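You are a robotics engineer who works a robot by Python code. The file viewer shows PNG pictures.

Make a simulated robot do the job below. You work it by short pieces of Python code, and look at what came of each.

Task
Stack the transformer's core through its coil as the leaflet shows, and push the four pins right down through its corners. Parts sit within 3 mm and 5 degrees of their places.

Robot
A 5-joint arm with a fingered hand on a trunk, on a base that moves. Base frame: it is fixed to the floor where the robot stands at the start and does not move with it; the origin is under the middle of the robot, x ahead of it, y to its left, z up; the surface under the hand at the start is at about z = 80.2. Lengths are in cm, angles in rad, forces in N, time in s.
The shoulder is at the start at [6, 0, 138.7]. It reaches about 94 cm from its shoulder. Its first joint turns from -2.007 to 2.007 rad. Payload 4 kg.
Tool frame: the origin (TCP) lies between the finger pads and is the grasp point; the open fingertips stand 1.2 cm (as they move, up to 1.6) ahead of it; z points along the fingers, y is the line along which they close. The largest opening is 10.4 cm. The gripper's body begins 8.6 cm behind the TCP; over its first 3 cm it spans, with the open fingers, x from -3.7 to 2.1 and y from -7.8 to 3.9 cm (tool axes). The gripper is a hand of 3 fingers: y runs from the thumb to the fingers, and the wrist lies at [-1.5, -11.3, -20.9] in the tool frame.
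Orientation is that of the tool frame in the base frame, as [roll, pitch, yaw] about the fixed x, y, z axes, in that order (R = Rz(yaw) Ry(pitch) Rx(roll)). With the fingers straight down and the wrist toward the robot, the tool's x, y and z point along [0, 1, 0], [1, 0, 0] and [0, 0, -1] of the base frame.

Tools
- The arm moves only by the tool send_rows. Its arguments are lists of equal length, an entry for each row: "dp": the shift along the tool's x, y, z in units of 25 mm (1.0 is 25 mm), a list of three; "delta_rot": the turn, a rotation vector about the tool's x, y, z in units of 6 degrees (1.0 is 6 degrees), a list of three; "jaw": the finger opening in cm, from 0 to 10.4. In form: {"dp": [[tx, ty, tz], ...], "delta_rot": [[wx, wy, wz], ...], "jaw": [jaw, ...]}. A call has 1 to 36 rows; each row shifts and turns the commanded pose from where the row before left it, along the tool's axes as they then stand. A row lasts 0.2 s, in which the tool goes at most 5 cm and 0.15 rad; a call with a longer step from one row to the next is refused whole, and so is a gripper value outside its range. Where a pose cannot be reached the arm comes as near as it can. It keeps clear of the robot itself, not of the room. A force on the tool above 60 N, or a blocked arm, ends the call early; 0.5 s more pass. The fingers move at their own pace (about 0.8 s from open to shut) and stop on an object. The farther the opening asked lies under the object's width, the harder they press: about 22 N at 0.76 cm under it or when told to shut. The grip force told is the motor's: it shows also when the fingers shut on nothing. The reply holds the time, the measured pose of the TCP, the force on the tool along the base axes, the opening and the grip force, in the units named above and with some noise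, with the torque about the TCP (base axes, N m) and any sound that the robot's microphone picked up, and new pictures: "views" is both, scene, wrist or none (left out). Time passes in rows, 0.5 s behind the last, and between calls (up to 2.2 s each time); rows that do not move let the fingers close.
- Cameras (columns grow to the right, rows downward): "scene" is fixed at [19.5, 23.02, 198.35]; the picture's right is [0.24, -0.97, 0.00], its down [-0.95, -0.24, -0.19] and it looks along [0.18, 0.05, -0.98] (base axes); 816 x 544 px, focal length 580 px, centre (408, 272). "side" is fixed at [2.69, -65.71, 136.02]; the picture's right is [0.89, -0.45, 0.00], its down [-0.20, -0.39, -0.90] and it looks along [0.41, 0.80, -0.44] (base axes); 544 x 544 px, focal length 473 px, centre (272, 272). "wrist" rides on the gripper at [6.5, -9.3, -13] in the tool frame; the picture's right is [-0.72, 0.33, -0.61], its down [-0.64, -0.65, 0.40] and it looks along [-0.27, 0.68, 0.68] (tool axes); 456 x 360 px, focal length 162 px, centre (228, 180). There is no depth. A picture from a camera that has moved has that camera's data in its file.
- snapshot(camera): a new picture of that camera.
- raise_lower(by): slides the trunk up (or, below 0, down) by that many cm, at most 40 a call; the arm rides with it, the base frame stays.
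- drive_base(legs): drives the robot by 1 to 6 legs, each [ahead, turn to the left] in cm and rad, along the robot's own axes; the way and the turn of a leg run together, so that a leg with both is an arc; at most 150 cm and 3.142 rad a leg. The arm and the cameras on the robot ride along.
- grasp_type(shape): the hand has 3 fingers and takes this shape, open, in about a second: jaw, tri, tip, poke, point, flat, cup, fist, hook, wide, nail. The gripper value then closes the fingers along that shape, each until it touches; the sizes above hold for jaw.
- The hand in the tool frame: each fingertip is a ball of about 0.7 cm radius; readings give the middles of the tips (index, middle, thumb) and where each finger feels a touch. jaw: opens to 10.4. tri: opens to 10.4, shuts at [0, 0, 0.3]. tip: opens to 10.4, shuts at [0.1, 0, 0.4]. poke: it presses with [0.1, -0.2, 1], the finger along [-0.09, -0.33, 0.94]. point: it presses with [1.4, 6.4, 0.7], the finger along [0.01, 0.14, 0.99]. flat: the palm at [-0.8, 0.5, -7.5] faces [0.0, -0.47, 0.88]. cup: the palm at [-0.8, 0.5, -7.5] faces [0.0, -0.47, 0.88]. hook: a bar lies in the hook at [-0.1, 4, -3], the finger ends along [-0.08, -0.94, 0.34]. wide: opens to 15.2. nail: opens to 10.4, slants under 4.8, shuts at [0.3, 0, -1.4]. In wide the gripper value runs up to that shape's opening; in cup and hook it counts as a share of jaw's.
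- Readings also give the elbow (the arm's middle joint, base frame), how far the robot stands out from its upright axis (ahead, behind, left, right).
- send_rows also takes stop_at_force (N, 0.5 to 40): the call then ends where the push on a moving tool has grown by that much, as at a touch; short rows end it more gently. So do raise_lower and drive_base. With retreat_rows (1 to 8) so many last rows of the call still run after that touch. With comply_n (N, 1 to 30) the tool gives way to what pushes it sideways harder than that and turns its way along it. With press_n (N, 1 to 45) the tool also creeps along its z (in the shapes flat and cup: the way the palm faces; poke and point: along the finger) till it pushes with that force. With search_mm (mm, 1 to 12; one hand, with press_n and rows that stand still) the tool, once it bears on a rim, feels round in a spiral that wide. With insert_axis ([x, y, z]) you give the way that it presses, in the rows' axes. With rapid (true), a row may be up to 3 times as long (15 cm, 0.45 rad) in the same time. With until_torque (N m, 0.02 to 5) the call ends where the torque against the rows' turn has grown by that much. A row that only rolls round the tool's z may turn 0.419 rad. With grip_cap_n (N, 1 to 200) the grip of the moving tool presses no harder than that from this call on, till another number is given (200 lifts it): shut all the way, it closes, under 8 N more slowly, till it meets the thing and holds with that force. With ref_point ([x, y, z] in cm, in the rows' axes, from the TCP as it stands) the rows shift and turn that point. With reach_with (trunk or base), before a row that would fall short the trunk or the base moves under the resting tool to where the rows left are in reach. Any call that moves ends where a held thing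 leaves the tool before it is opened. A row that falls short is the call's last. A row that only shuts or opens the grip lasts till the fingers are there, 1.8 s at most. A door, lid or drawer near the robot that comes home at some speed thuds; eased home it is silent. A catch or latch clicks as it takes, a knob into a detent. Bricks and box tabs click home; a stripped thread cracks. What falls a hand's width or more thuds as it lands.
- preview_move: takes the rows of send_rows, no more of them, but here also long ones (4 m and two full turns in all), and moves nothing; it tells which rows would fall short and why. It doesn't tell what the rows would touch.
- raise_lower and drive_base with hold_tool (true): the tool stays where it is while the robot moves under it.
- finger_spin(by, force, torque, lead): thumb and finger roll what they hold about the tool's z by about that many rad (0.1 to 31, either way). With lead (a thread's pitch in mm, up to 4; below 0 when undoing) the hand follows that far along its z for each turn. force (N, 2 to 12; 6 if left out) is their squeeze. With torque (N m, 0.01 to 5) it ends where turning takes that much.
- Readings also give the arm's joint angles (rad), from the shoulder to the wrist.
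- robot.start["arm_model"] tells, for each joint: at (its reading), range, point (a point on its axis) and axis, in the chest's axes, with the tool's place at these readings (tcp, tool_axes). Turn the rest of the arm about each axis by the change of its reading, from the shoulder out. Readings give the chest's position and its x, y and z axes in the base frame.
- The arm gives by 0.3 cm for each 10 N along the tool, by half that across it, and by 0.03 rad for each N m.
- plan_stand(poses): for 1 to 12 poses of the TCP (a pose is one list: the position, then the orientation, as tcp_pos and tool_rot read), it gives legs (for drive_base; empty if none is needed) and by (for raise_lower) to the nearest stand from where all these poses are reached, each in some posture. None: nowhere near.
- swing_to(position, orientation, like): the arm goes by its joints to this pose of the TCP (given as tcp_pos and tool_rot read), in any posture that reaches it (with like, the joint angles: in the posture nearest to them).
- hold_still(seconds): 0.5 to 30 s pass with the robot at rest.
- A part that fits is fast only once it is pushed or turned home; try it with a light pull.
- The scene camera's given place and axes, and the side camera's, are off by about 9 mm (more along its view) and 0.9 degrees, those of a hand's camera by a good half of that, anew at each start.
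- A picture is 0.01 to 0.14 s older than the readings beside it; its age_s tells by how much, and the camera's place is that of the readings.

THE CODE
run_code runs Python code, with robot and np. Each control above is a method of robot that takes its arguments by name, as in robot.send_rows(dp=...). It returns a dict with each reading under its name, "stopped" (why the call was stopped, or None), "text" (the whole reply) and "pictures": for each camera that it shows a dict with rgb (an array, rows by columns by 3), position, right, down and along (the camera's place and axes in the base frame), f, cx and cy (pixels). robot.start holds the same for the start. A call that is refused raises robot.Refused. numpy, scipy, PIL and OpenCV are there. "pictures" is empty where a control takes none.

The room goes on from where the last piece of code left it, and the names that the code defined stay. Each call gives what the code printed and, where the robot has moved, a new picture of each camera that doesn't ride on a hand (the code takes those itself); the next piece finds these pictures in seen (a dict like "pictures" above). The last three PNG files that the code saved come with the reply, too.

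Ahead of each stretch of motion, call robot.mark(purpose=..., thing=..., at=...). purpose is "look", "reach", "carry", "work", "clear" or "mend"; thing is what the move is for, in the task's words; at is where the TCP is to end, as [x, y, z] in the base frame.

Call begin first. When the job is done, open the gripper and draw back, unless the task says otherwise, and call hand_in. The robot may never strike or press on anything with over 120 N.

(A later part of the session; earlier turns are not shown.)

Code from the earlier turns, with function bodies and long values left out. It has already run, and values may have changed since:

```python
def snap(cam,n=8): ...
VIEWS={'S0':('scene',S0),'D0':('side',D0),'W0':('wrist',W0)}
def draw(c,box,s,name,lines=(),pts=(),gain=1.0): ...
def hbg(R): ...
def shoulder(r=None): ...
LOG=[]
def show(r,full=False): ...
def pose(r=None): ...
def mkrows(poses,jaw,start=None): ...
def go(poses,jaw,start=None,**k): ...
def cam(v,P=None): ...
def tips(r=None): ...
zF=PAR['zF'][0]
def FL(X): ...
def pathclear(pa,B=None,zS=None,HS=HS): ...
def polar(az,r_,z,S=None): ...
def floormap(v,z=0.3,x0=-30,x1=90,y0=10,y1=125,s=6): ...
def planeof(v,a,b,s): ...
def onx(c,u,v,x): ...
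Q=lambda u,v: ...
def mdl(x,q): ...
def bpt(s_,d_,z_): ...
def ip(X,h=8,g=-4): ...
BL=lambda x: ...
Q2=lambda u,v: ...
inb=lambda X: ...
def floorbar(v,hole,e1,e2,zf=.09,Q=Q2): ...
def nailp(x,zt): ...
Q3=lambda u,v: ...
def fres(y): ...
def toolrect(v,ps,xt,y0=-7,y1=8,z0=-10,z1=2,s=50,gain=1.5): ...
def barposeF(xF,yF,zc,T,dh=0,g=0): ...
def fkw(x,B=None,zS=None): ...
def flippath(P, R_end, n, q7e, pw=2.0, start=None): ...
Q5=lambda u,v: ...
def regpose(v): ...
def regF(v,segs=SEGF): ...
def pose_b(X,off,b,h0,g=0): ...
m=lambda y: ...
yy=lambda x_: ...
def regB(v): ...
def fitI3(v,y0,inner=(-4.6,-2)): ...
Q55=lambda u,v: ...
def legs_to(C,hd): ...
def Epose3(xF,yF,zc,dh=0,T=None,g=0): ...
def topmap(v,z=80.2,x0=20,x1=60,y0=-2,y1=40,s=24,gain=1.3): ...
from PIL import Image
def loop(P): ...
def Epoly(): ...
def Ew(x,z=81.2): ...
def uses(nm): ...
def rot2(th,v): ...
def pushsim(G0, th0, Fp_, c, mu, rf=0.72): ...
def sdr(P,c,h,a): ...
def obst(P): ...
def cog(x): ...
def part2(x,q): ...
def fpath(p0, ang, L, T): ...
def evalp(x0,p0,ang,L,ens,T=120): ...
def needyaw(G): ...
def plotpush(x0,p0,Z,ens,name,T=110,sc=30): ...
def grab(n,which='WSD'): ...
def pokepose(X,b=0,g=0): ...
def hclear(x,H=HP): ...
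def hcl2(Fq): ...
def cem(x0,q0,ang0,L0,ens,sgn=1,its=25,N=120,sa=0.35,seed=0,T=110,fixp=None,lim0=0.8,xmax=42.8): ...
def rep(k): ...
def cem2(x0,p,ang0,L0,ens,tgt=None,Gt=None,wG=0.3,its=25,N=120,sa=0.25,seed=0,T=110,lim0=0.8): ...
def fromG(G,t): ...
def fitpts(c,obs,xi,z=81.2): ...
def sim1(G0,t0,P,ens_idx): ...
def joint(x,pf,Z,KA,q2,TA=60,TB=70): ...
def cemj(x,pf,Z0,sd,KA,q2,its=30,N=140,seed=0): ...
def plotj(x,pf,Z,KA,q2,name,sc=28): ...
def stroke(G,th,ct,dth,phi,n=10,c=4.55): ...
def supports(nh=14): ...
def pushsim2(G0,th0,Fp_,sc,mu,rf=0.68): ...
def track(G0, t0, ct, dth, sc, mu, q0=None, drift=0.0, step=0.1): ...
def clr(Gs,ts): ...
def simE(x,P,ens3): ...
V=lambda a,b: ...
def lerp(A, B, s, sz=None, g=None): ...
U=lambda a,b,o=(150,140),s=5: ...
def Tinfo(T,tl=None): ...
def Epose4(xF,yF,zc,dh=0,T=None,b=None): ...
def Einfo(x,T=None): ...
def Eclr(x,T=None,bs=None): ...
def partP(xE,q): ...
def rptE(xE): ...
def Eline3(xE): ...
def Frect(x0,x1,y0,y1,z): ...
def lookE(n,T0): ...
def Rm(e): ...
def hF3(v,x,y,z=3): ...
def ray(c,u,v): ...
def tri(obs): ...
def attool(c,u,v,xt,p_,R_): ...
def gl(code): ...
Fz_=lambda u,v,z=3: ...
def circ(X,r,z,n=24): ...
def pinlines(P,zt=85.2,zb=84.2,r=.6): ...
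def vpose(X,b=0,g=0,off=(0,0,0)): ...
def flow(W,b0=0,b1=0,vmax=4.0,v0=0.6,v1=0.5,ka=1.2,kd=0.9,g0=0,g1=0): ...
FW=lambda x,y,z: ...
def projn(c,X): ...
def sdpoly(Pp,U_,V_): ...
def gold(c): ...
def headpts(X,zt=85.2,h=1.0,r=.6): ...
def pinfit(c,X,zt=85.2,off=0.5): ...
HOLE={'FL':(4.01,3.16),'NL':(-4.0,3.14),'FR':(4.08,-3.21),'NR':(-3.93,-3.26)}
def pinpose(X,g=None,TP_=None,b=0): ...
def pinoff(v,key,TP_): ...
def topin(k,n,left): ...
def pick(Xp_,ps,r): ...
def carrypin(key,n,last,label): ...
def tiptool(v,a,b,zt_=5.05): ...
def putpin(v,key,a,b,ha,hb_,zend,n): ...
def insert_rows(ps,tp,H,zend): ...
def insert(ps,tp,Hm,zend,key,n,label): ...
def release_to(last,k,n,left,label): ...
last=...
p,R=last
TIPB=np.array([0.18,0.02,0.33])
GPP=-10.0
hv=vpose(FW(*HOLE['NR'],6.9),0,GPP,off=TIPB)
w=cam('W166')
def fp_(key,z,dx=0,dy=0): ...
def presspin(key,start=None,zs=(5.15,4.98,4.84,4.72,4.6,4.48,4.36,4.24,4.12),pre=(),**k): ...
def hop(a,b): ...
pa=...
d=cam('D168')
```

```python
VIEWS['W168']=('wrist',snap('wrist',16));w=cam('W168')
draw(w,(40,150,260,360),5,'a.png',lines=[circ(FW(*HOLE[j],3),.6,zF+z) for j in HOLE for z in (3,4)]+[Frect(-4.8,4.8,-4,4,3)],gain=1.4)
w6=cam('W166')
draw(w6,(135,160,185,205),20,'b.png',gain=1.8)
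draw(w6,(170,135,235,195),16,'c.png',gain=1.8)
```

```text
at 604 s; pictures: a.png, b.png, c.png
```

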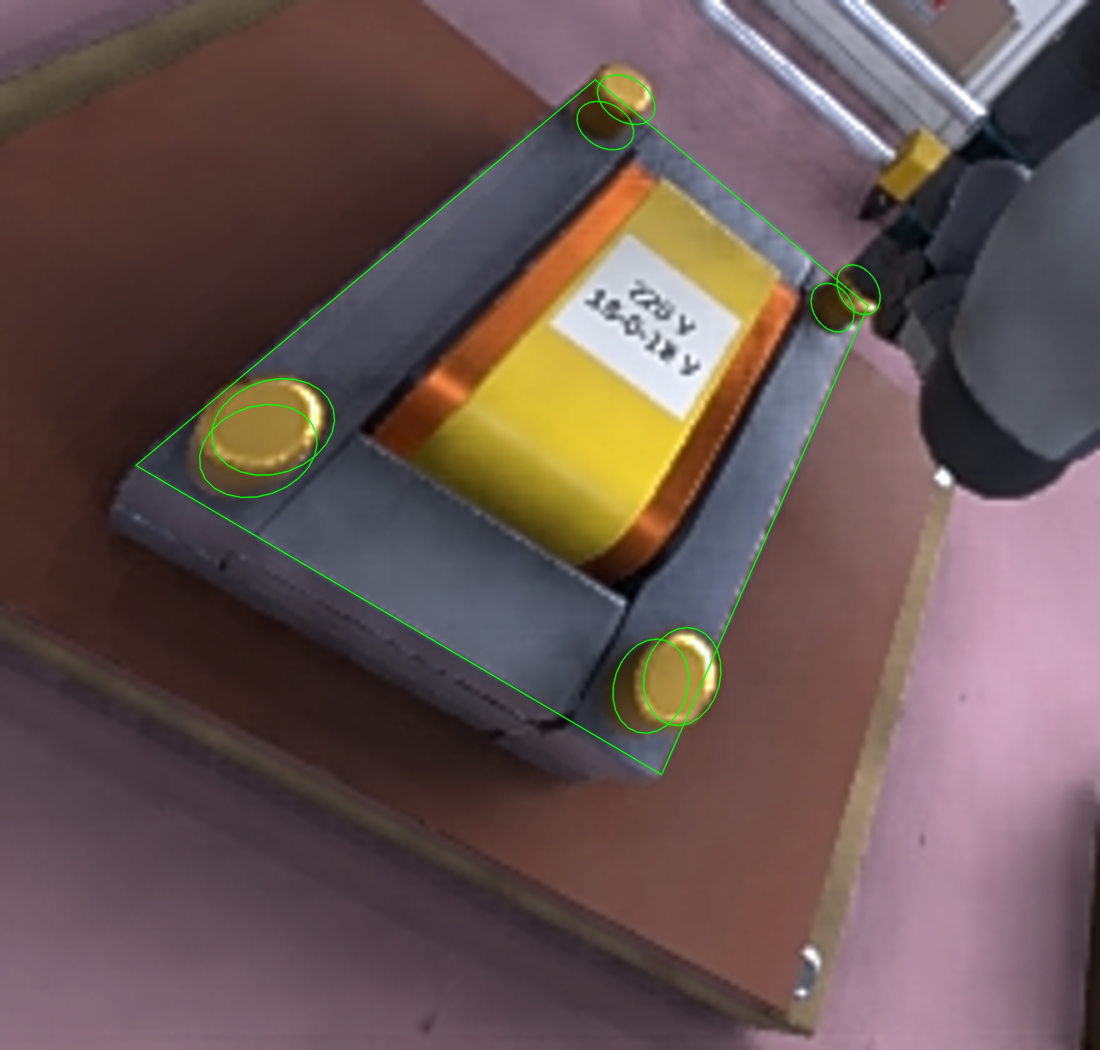

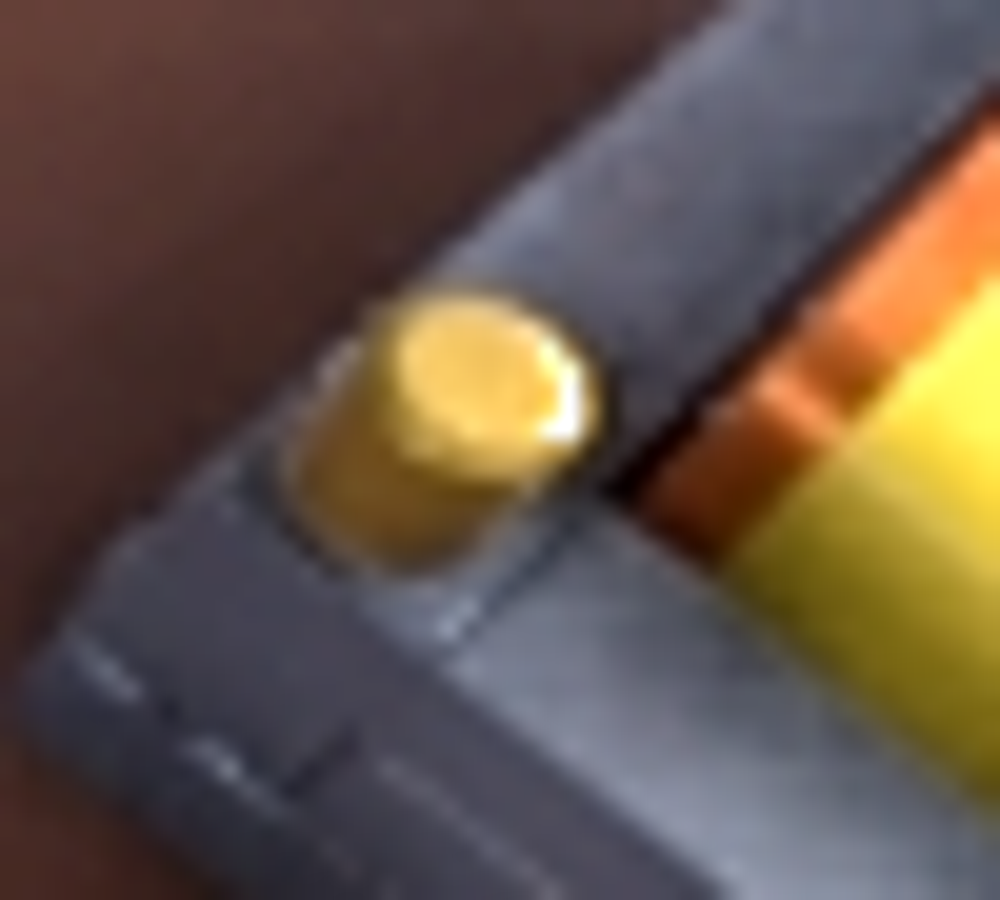

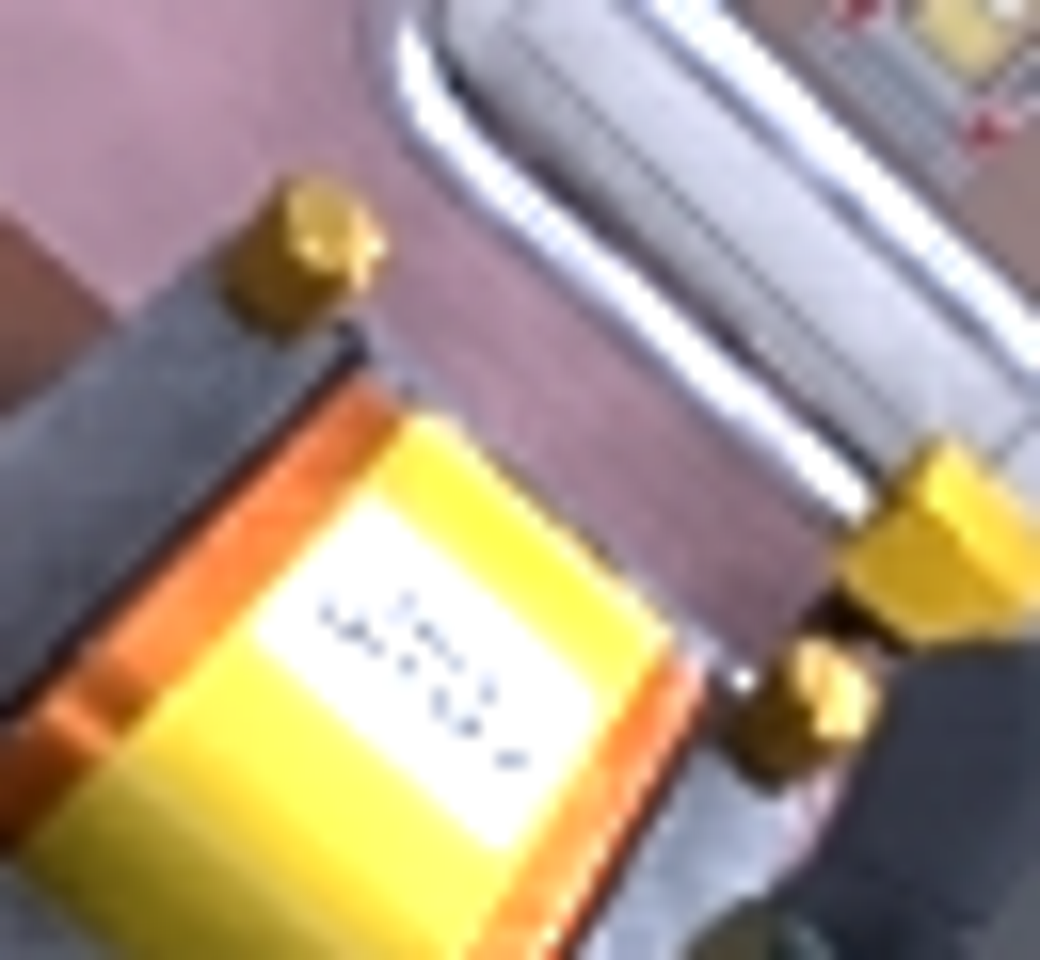

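```python
import inspect
r0=LOG[-1] if isinstance(LOG,list) else None
print(type(LOG), type(r0))
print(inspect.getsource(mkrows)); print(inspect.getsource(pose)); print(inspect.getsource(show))
p,R=pose()
print(p,hbg(R),shoulder())
W=[p,p+[0,0,2.0],p+[-1.0,-1.0,7.0],[28.5,35,101]]
pl=flow(W,g0=-10,g1=0)
for q,Q in pl: print(np.round(q,2),np.round(hbg(Q),1))
print(robot.preview_move(**mkrows(pl,10.4))['text'])
```

```text
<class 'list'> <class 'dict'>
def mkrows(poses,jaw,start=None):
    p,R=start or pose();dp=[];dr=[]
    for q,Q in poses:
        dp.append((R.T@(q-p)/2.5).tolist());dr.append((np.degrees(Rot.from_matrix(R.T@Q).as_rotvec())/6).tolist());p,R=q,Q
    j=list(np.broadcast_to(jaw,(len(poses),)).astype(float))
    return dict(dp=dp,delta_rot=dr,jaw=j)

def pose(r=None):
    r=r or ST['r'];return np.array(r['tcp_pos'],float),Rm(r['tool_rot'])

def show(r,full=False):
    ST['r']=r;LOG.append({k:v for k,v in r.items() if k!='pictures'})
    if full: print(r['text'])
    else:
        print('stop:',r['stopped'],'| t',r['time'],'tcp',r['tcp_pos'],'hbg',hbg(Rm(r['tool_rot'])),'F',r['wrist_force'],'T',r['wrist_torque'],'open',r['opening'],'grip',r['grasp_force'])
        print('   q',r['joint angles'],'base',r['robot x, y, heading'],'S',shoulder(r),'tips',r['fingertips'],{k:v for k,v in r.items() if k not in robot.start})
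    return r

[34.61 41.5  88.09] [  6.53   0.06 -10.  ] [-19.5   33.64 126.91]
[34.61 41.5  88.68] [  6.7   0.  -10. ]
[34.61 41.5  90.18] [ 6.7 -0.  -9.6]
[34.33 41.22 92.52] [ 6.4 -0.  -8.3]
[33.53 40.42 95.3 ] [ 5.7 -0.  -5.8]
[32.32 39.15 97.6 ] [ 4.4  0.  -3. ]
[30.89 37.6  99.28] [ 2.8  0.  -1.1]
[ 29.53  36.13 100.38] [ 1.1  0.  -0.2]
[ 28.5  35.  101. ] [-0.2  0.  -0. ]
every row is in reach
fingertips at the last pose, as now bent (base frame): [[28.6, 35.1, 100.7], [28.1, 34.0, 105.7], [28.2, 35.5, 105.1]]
at 604 s; pictures: scene, side
```

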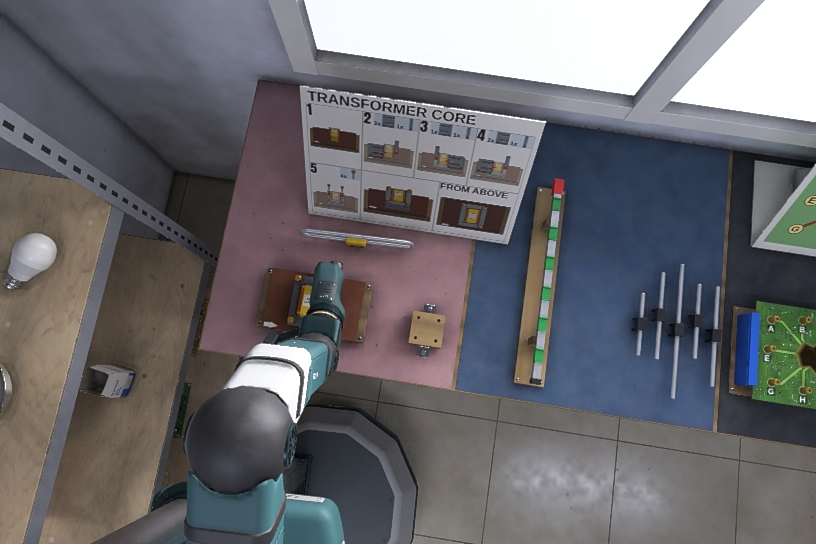

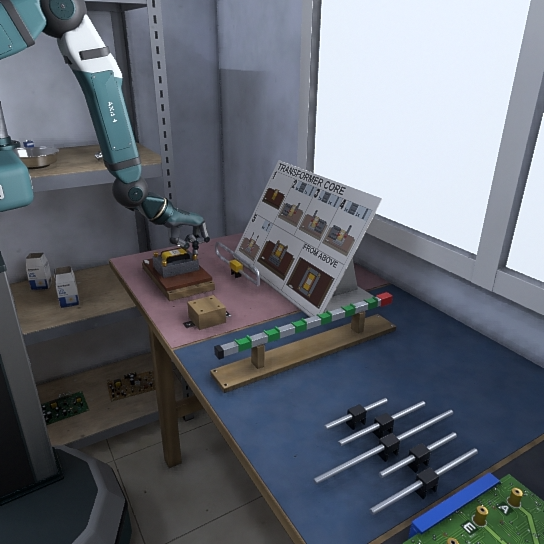

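```python
p,R=pose()
W=[p,p+[0,0,2.0],p+[-0.6,-1.5,7.0],[30.5,33,100.5],[28.5,26,102]]
pl=flow(W,g0=-10,g1=0)
print(robot.preview_move(**mkrows(pl,10.4))['text'])
robot.mark(purpose='clear',thing='the four pins in the core',at=[28.5,26,102])
r=go(pl,10.4)
r=show(robot.grasp_type(shape='jaw'))
grab(170,'WSD')
for nm,box,s in (('S170',(265,250,380,355),8),('D170',(135,225,225,305),10)):
    im=VIEWS[nm][1]['rgb']
    Image.fromarray(im).crop(box).resize(((box[2]-box[0])*s,(box[3]-box[1])*s),Image.BICUBIC).save(nm+'_final.png')
```

```text
every row is in reach
fingertips at the last pose, as now bent (base frame): [[28.6, 26.1, 101.7], [27.9, 25.1, 106.8], [28.3, 26.6, 106.1]]
stop: None | t 607.1 tcp [28.43, 25.85, 101.95] hbg [-10.7   -0.17   0.32] F [-0.3, -0.4, -0.2] T [0.0, 0.03, -0.03] open 0.0 grip 0.1
   q [-1.253, 0.529, 0.0, 2.217, 0.0, -0.244, -0.007] base [-19.94, 39.82, -1.443] S [-19.46  33.65 126.91] tips [[0.28, 0.06, 0.22], [-0.98, -0.4, -4.64], [0.56, -0.27, -4.11]] {"joints allow a turn about the tool's z of": [0.0, 0.0]}
   err pos [-0.07 -0.15 -0.05] rot(deg) [-0.11  0.35  0.11] con 0.0009
stop: None | t 608.0 tcp [28.43, 25.85, 101.95] hbg [-10.65  -0.17   0.32] F [-0.2, 0.0, 0.2] T [0.0, 0.02, -0.02] open 9.51 grip 0.0
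   q [-1.253, 0.529, 0.0, 2.217, 0.0, -0.244, -0.007] base [-19.94, 39.82, -1.443] S [-19.46  33.64 126.91] tips [[0.47, 5.27, 0.39], [-1.11, 5.62, 0.41], [0.01, -5.45, 0.32]] {}
at 608 s; pictures: scene, side, S170_final.png, D170_final.png
```

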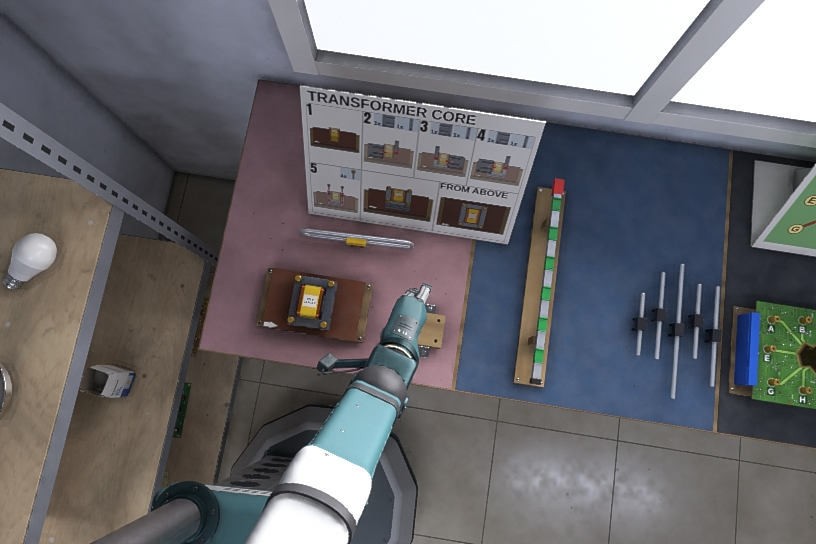

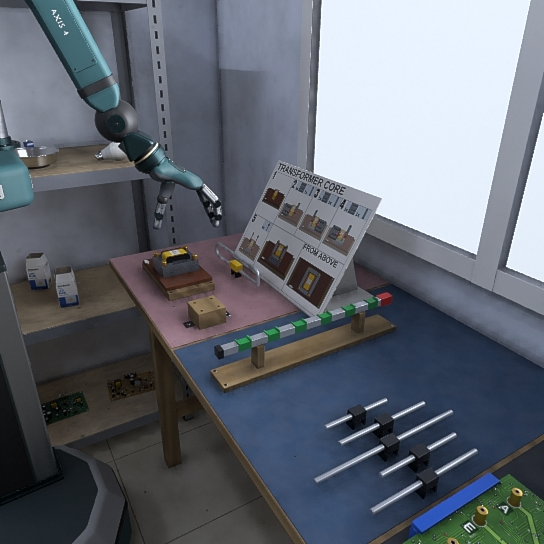

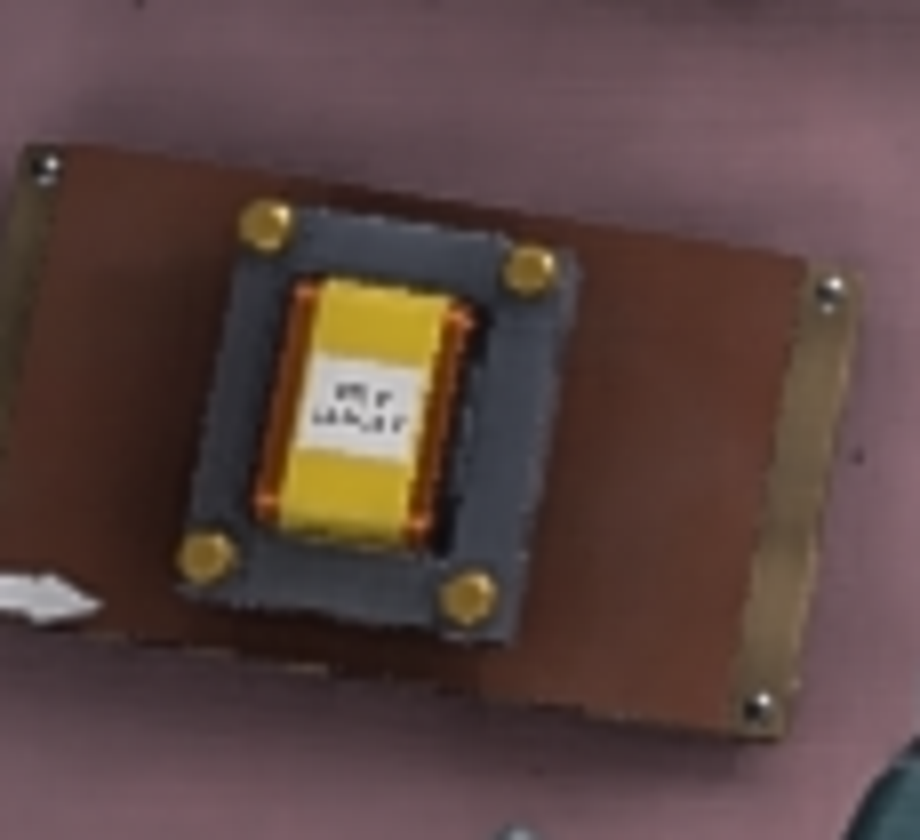

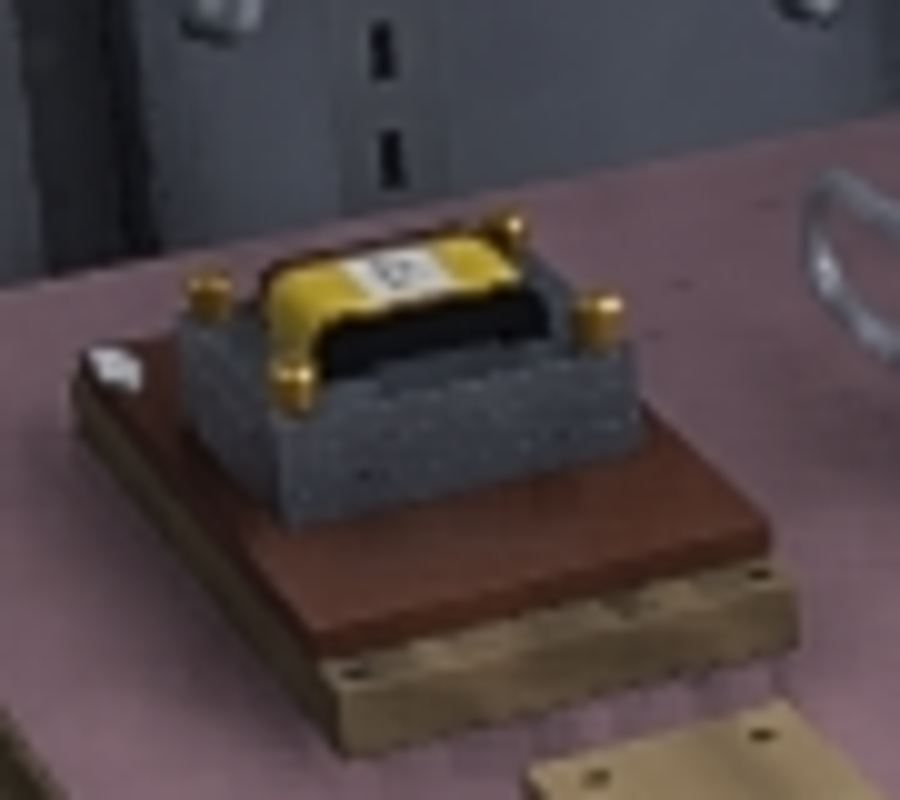

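```python
def avg(cn,n=12,s=1):
    return np.mean([snap(cn)['rgb'].astype(float) for _ in range(n)],0)
Sa=avg('scene');Da=avg('side');Wa=avg('wrist')
print(HOLE)
s0=robot.start['pictures']['scene']['rgb']
both=np.concatenate([s0[70:420,180:816],Sa.astype(np.uint8)[70:420,180:816]],0)
Image.fromarray(both).resize((636*2,700*2),Image.BICUBIC).save('cmp.png')
Image.fromarray(np.clip(Wa,0,255).astype(np.uint8)).resize((456*3,360*3),Image.BICUBIC).save('Wfin.png')
Image.fromarray(np.clip(Da*1.4,0,255).astype(np.uint8)).crop((148,238,208,285)).resize((60*18,47*18),Image.LANCZOS).save('Dfin.png')
```

```text
{'FL': (4.01, 3.16), 'NL': (-4.0, 3.14), 'FR': (4.08, -3.21), 'NR': (-3.93, -3.26)}
at 608 s; pictures: cmp.png, Wfin.png, Dfin.png
```

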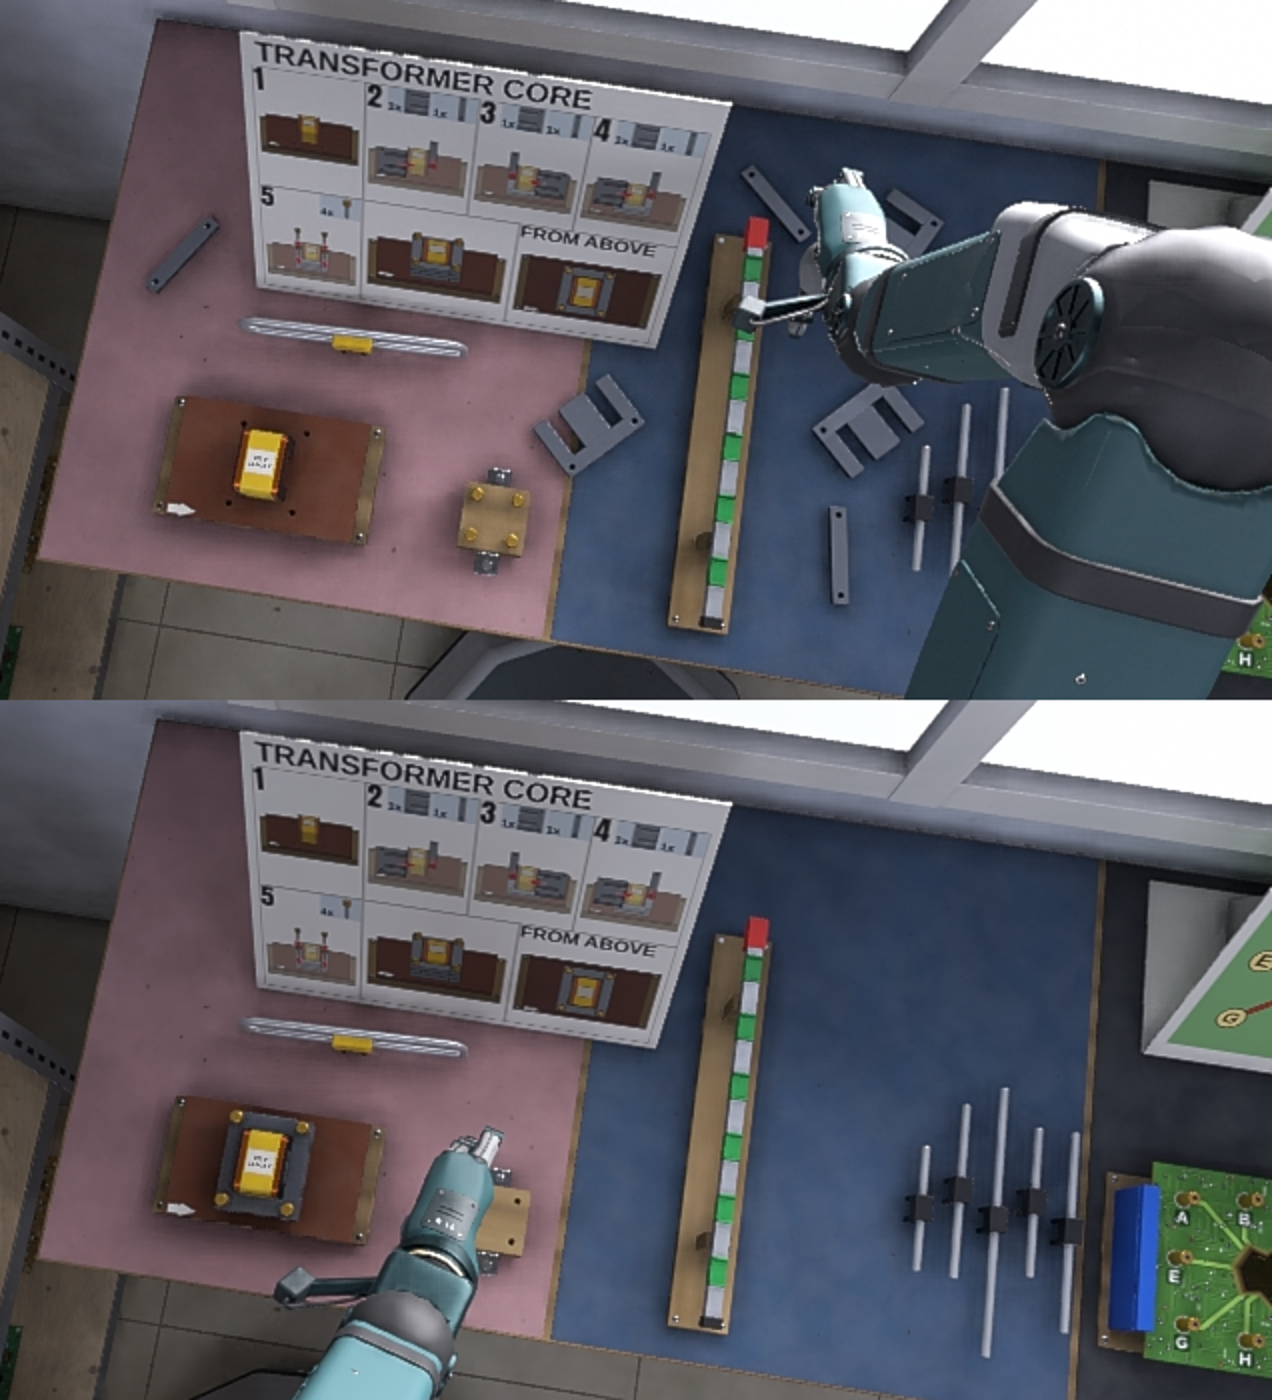

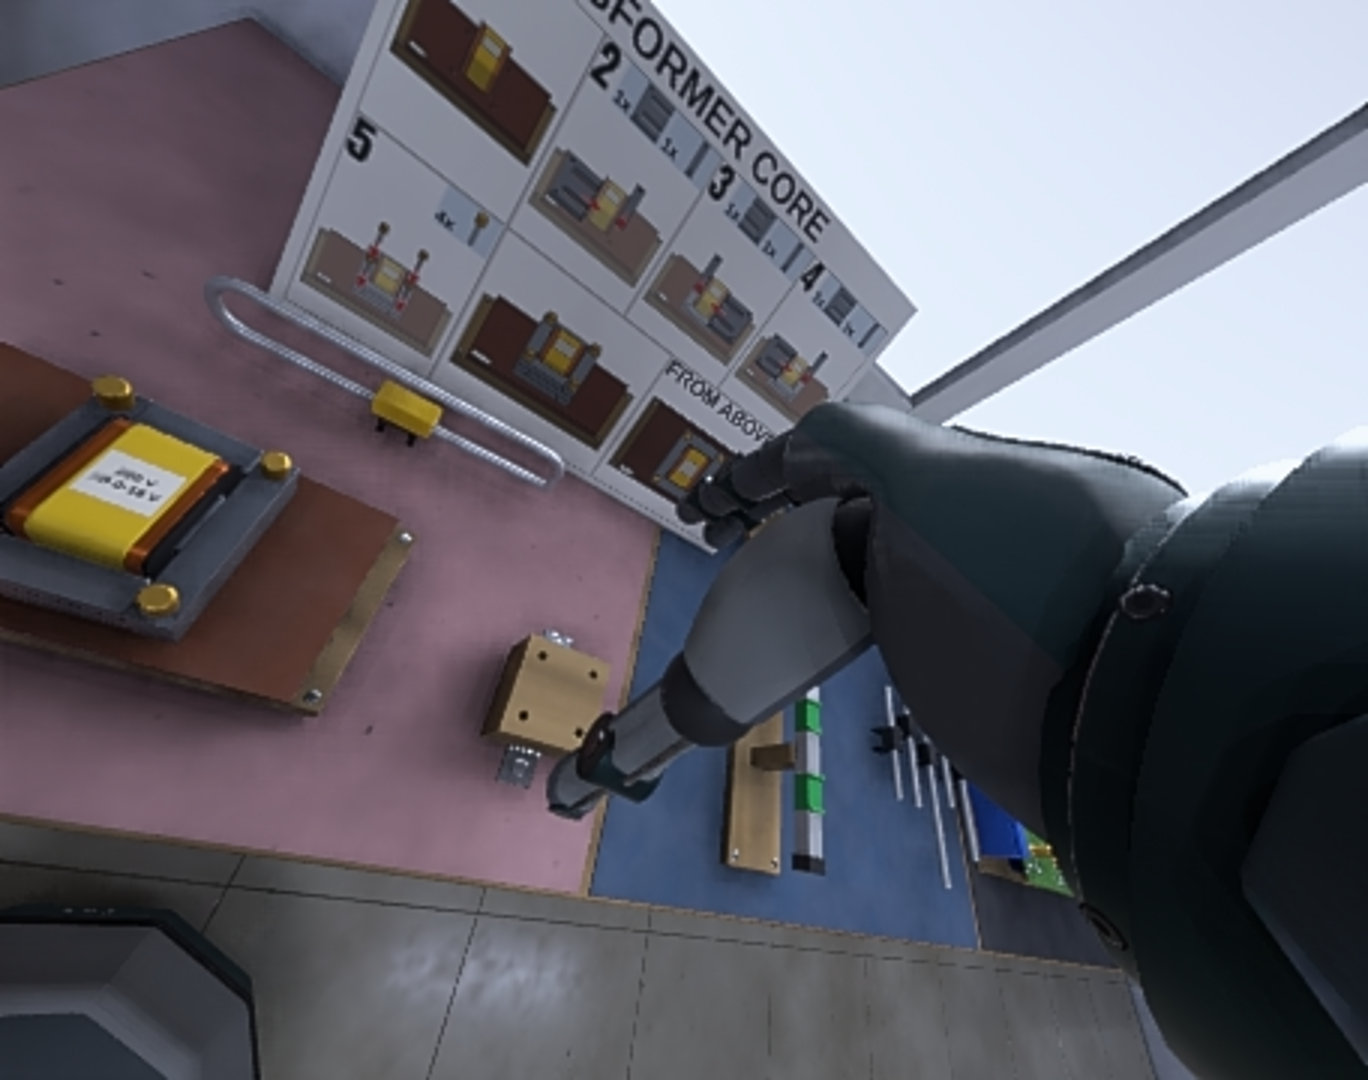

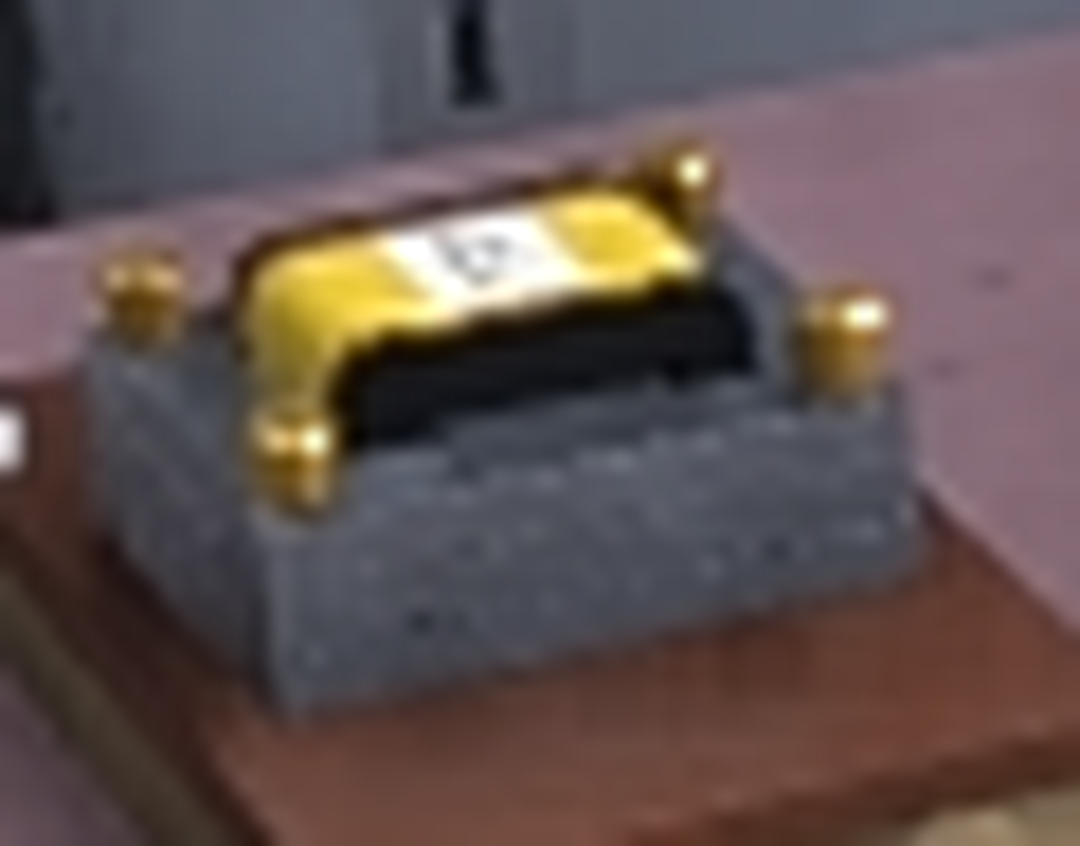

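```python
c=dict(cam('D170'));c['rgb']=np.clip(Da,0,255).astype(np.uint8)
Ls=[]
for k_,(hx,hy) in HOLE.items():
    X=FW(hx,hy,0)
    Ls+= [circ(X,0.6,zF+3.0),circ(X,0.6,zF+4.0)]
for z_ in (0,3):
    Ls.append(np.array([FW(x_,y_,z_) for x_,y_ in ((-4.8,-4),(4.8,-4),(4.8,4),(-4.8,4),(-4.8,-4))]))
_=draw(c,np.array((148,238,208,285)),18,'Dfin2.png',lines=Ls,gain=1.4)
c2=dict(cam('S170'));c2['rgb']=np.clip(Sa,0,255).astype(np.uint8)
_=draw(c2,np.array((280,265,345,340)),14,'Sfin2.png',lines=Ls,gain=1.4)
```

```text
at 608 s; pictures: Dfin2.png, Sfin2.png
```

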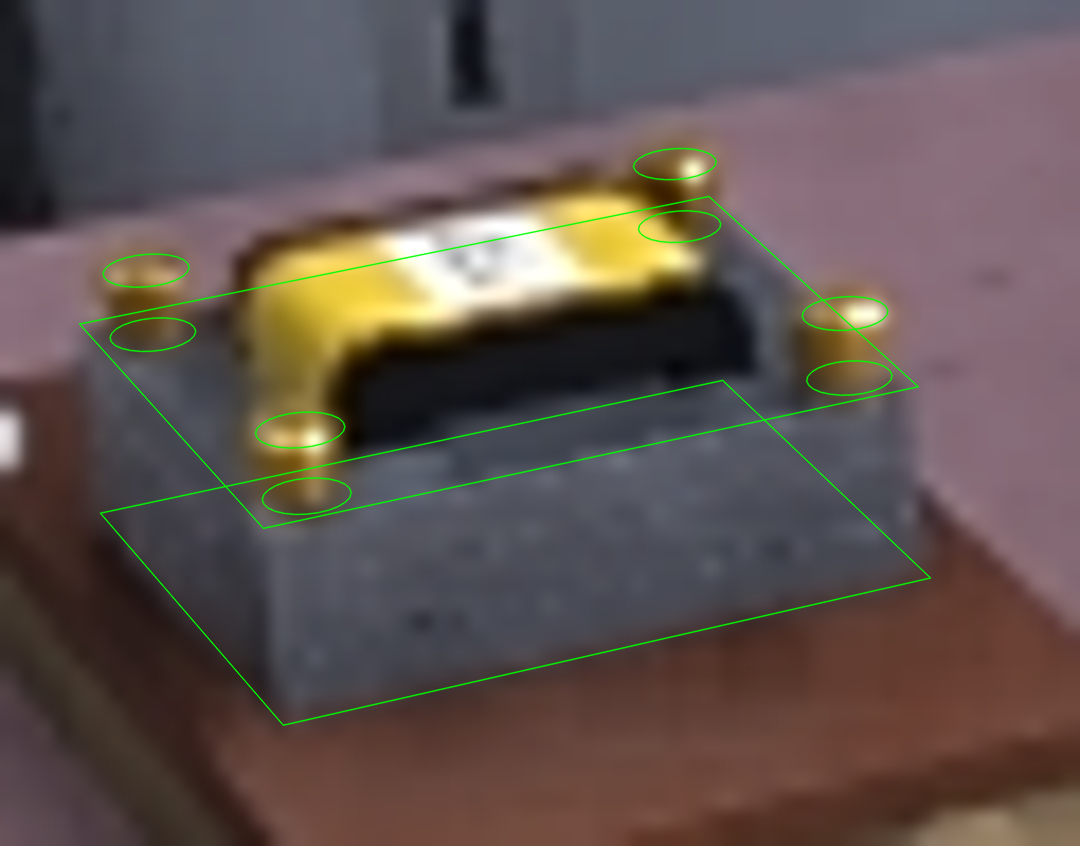

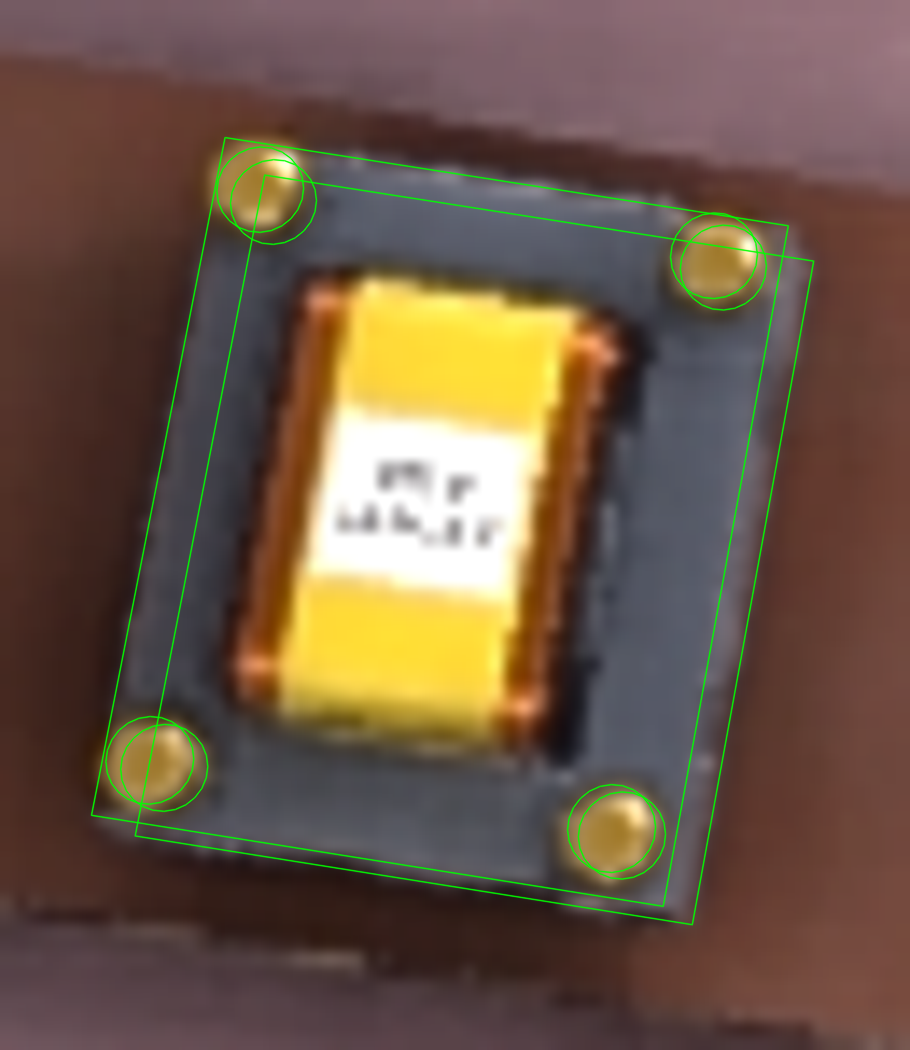

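Request:
hand_in()

```text
Handed in.
```

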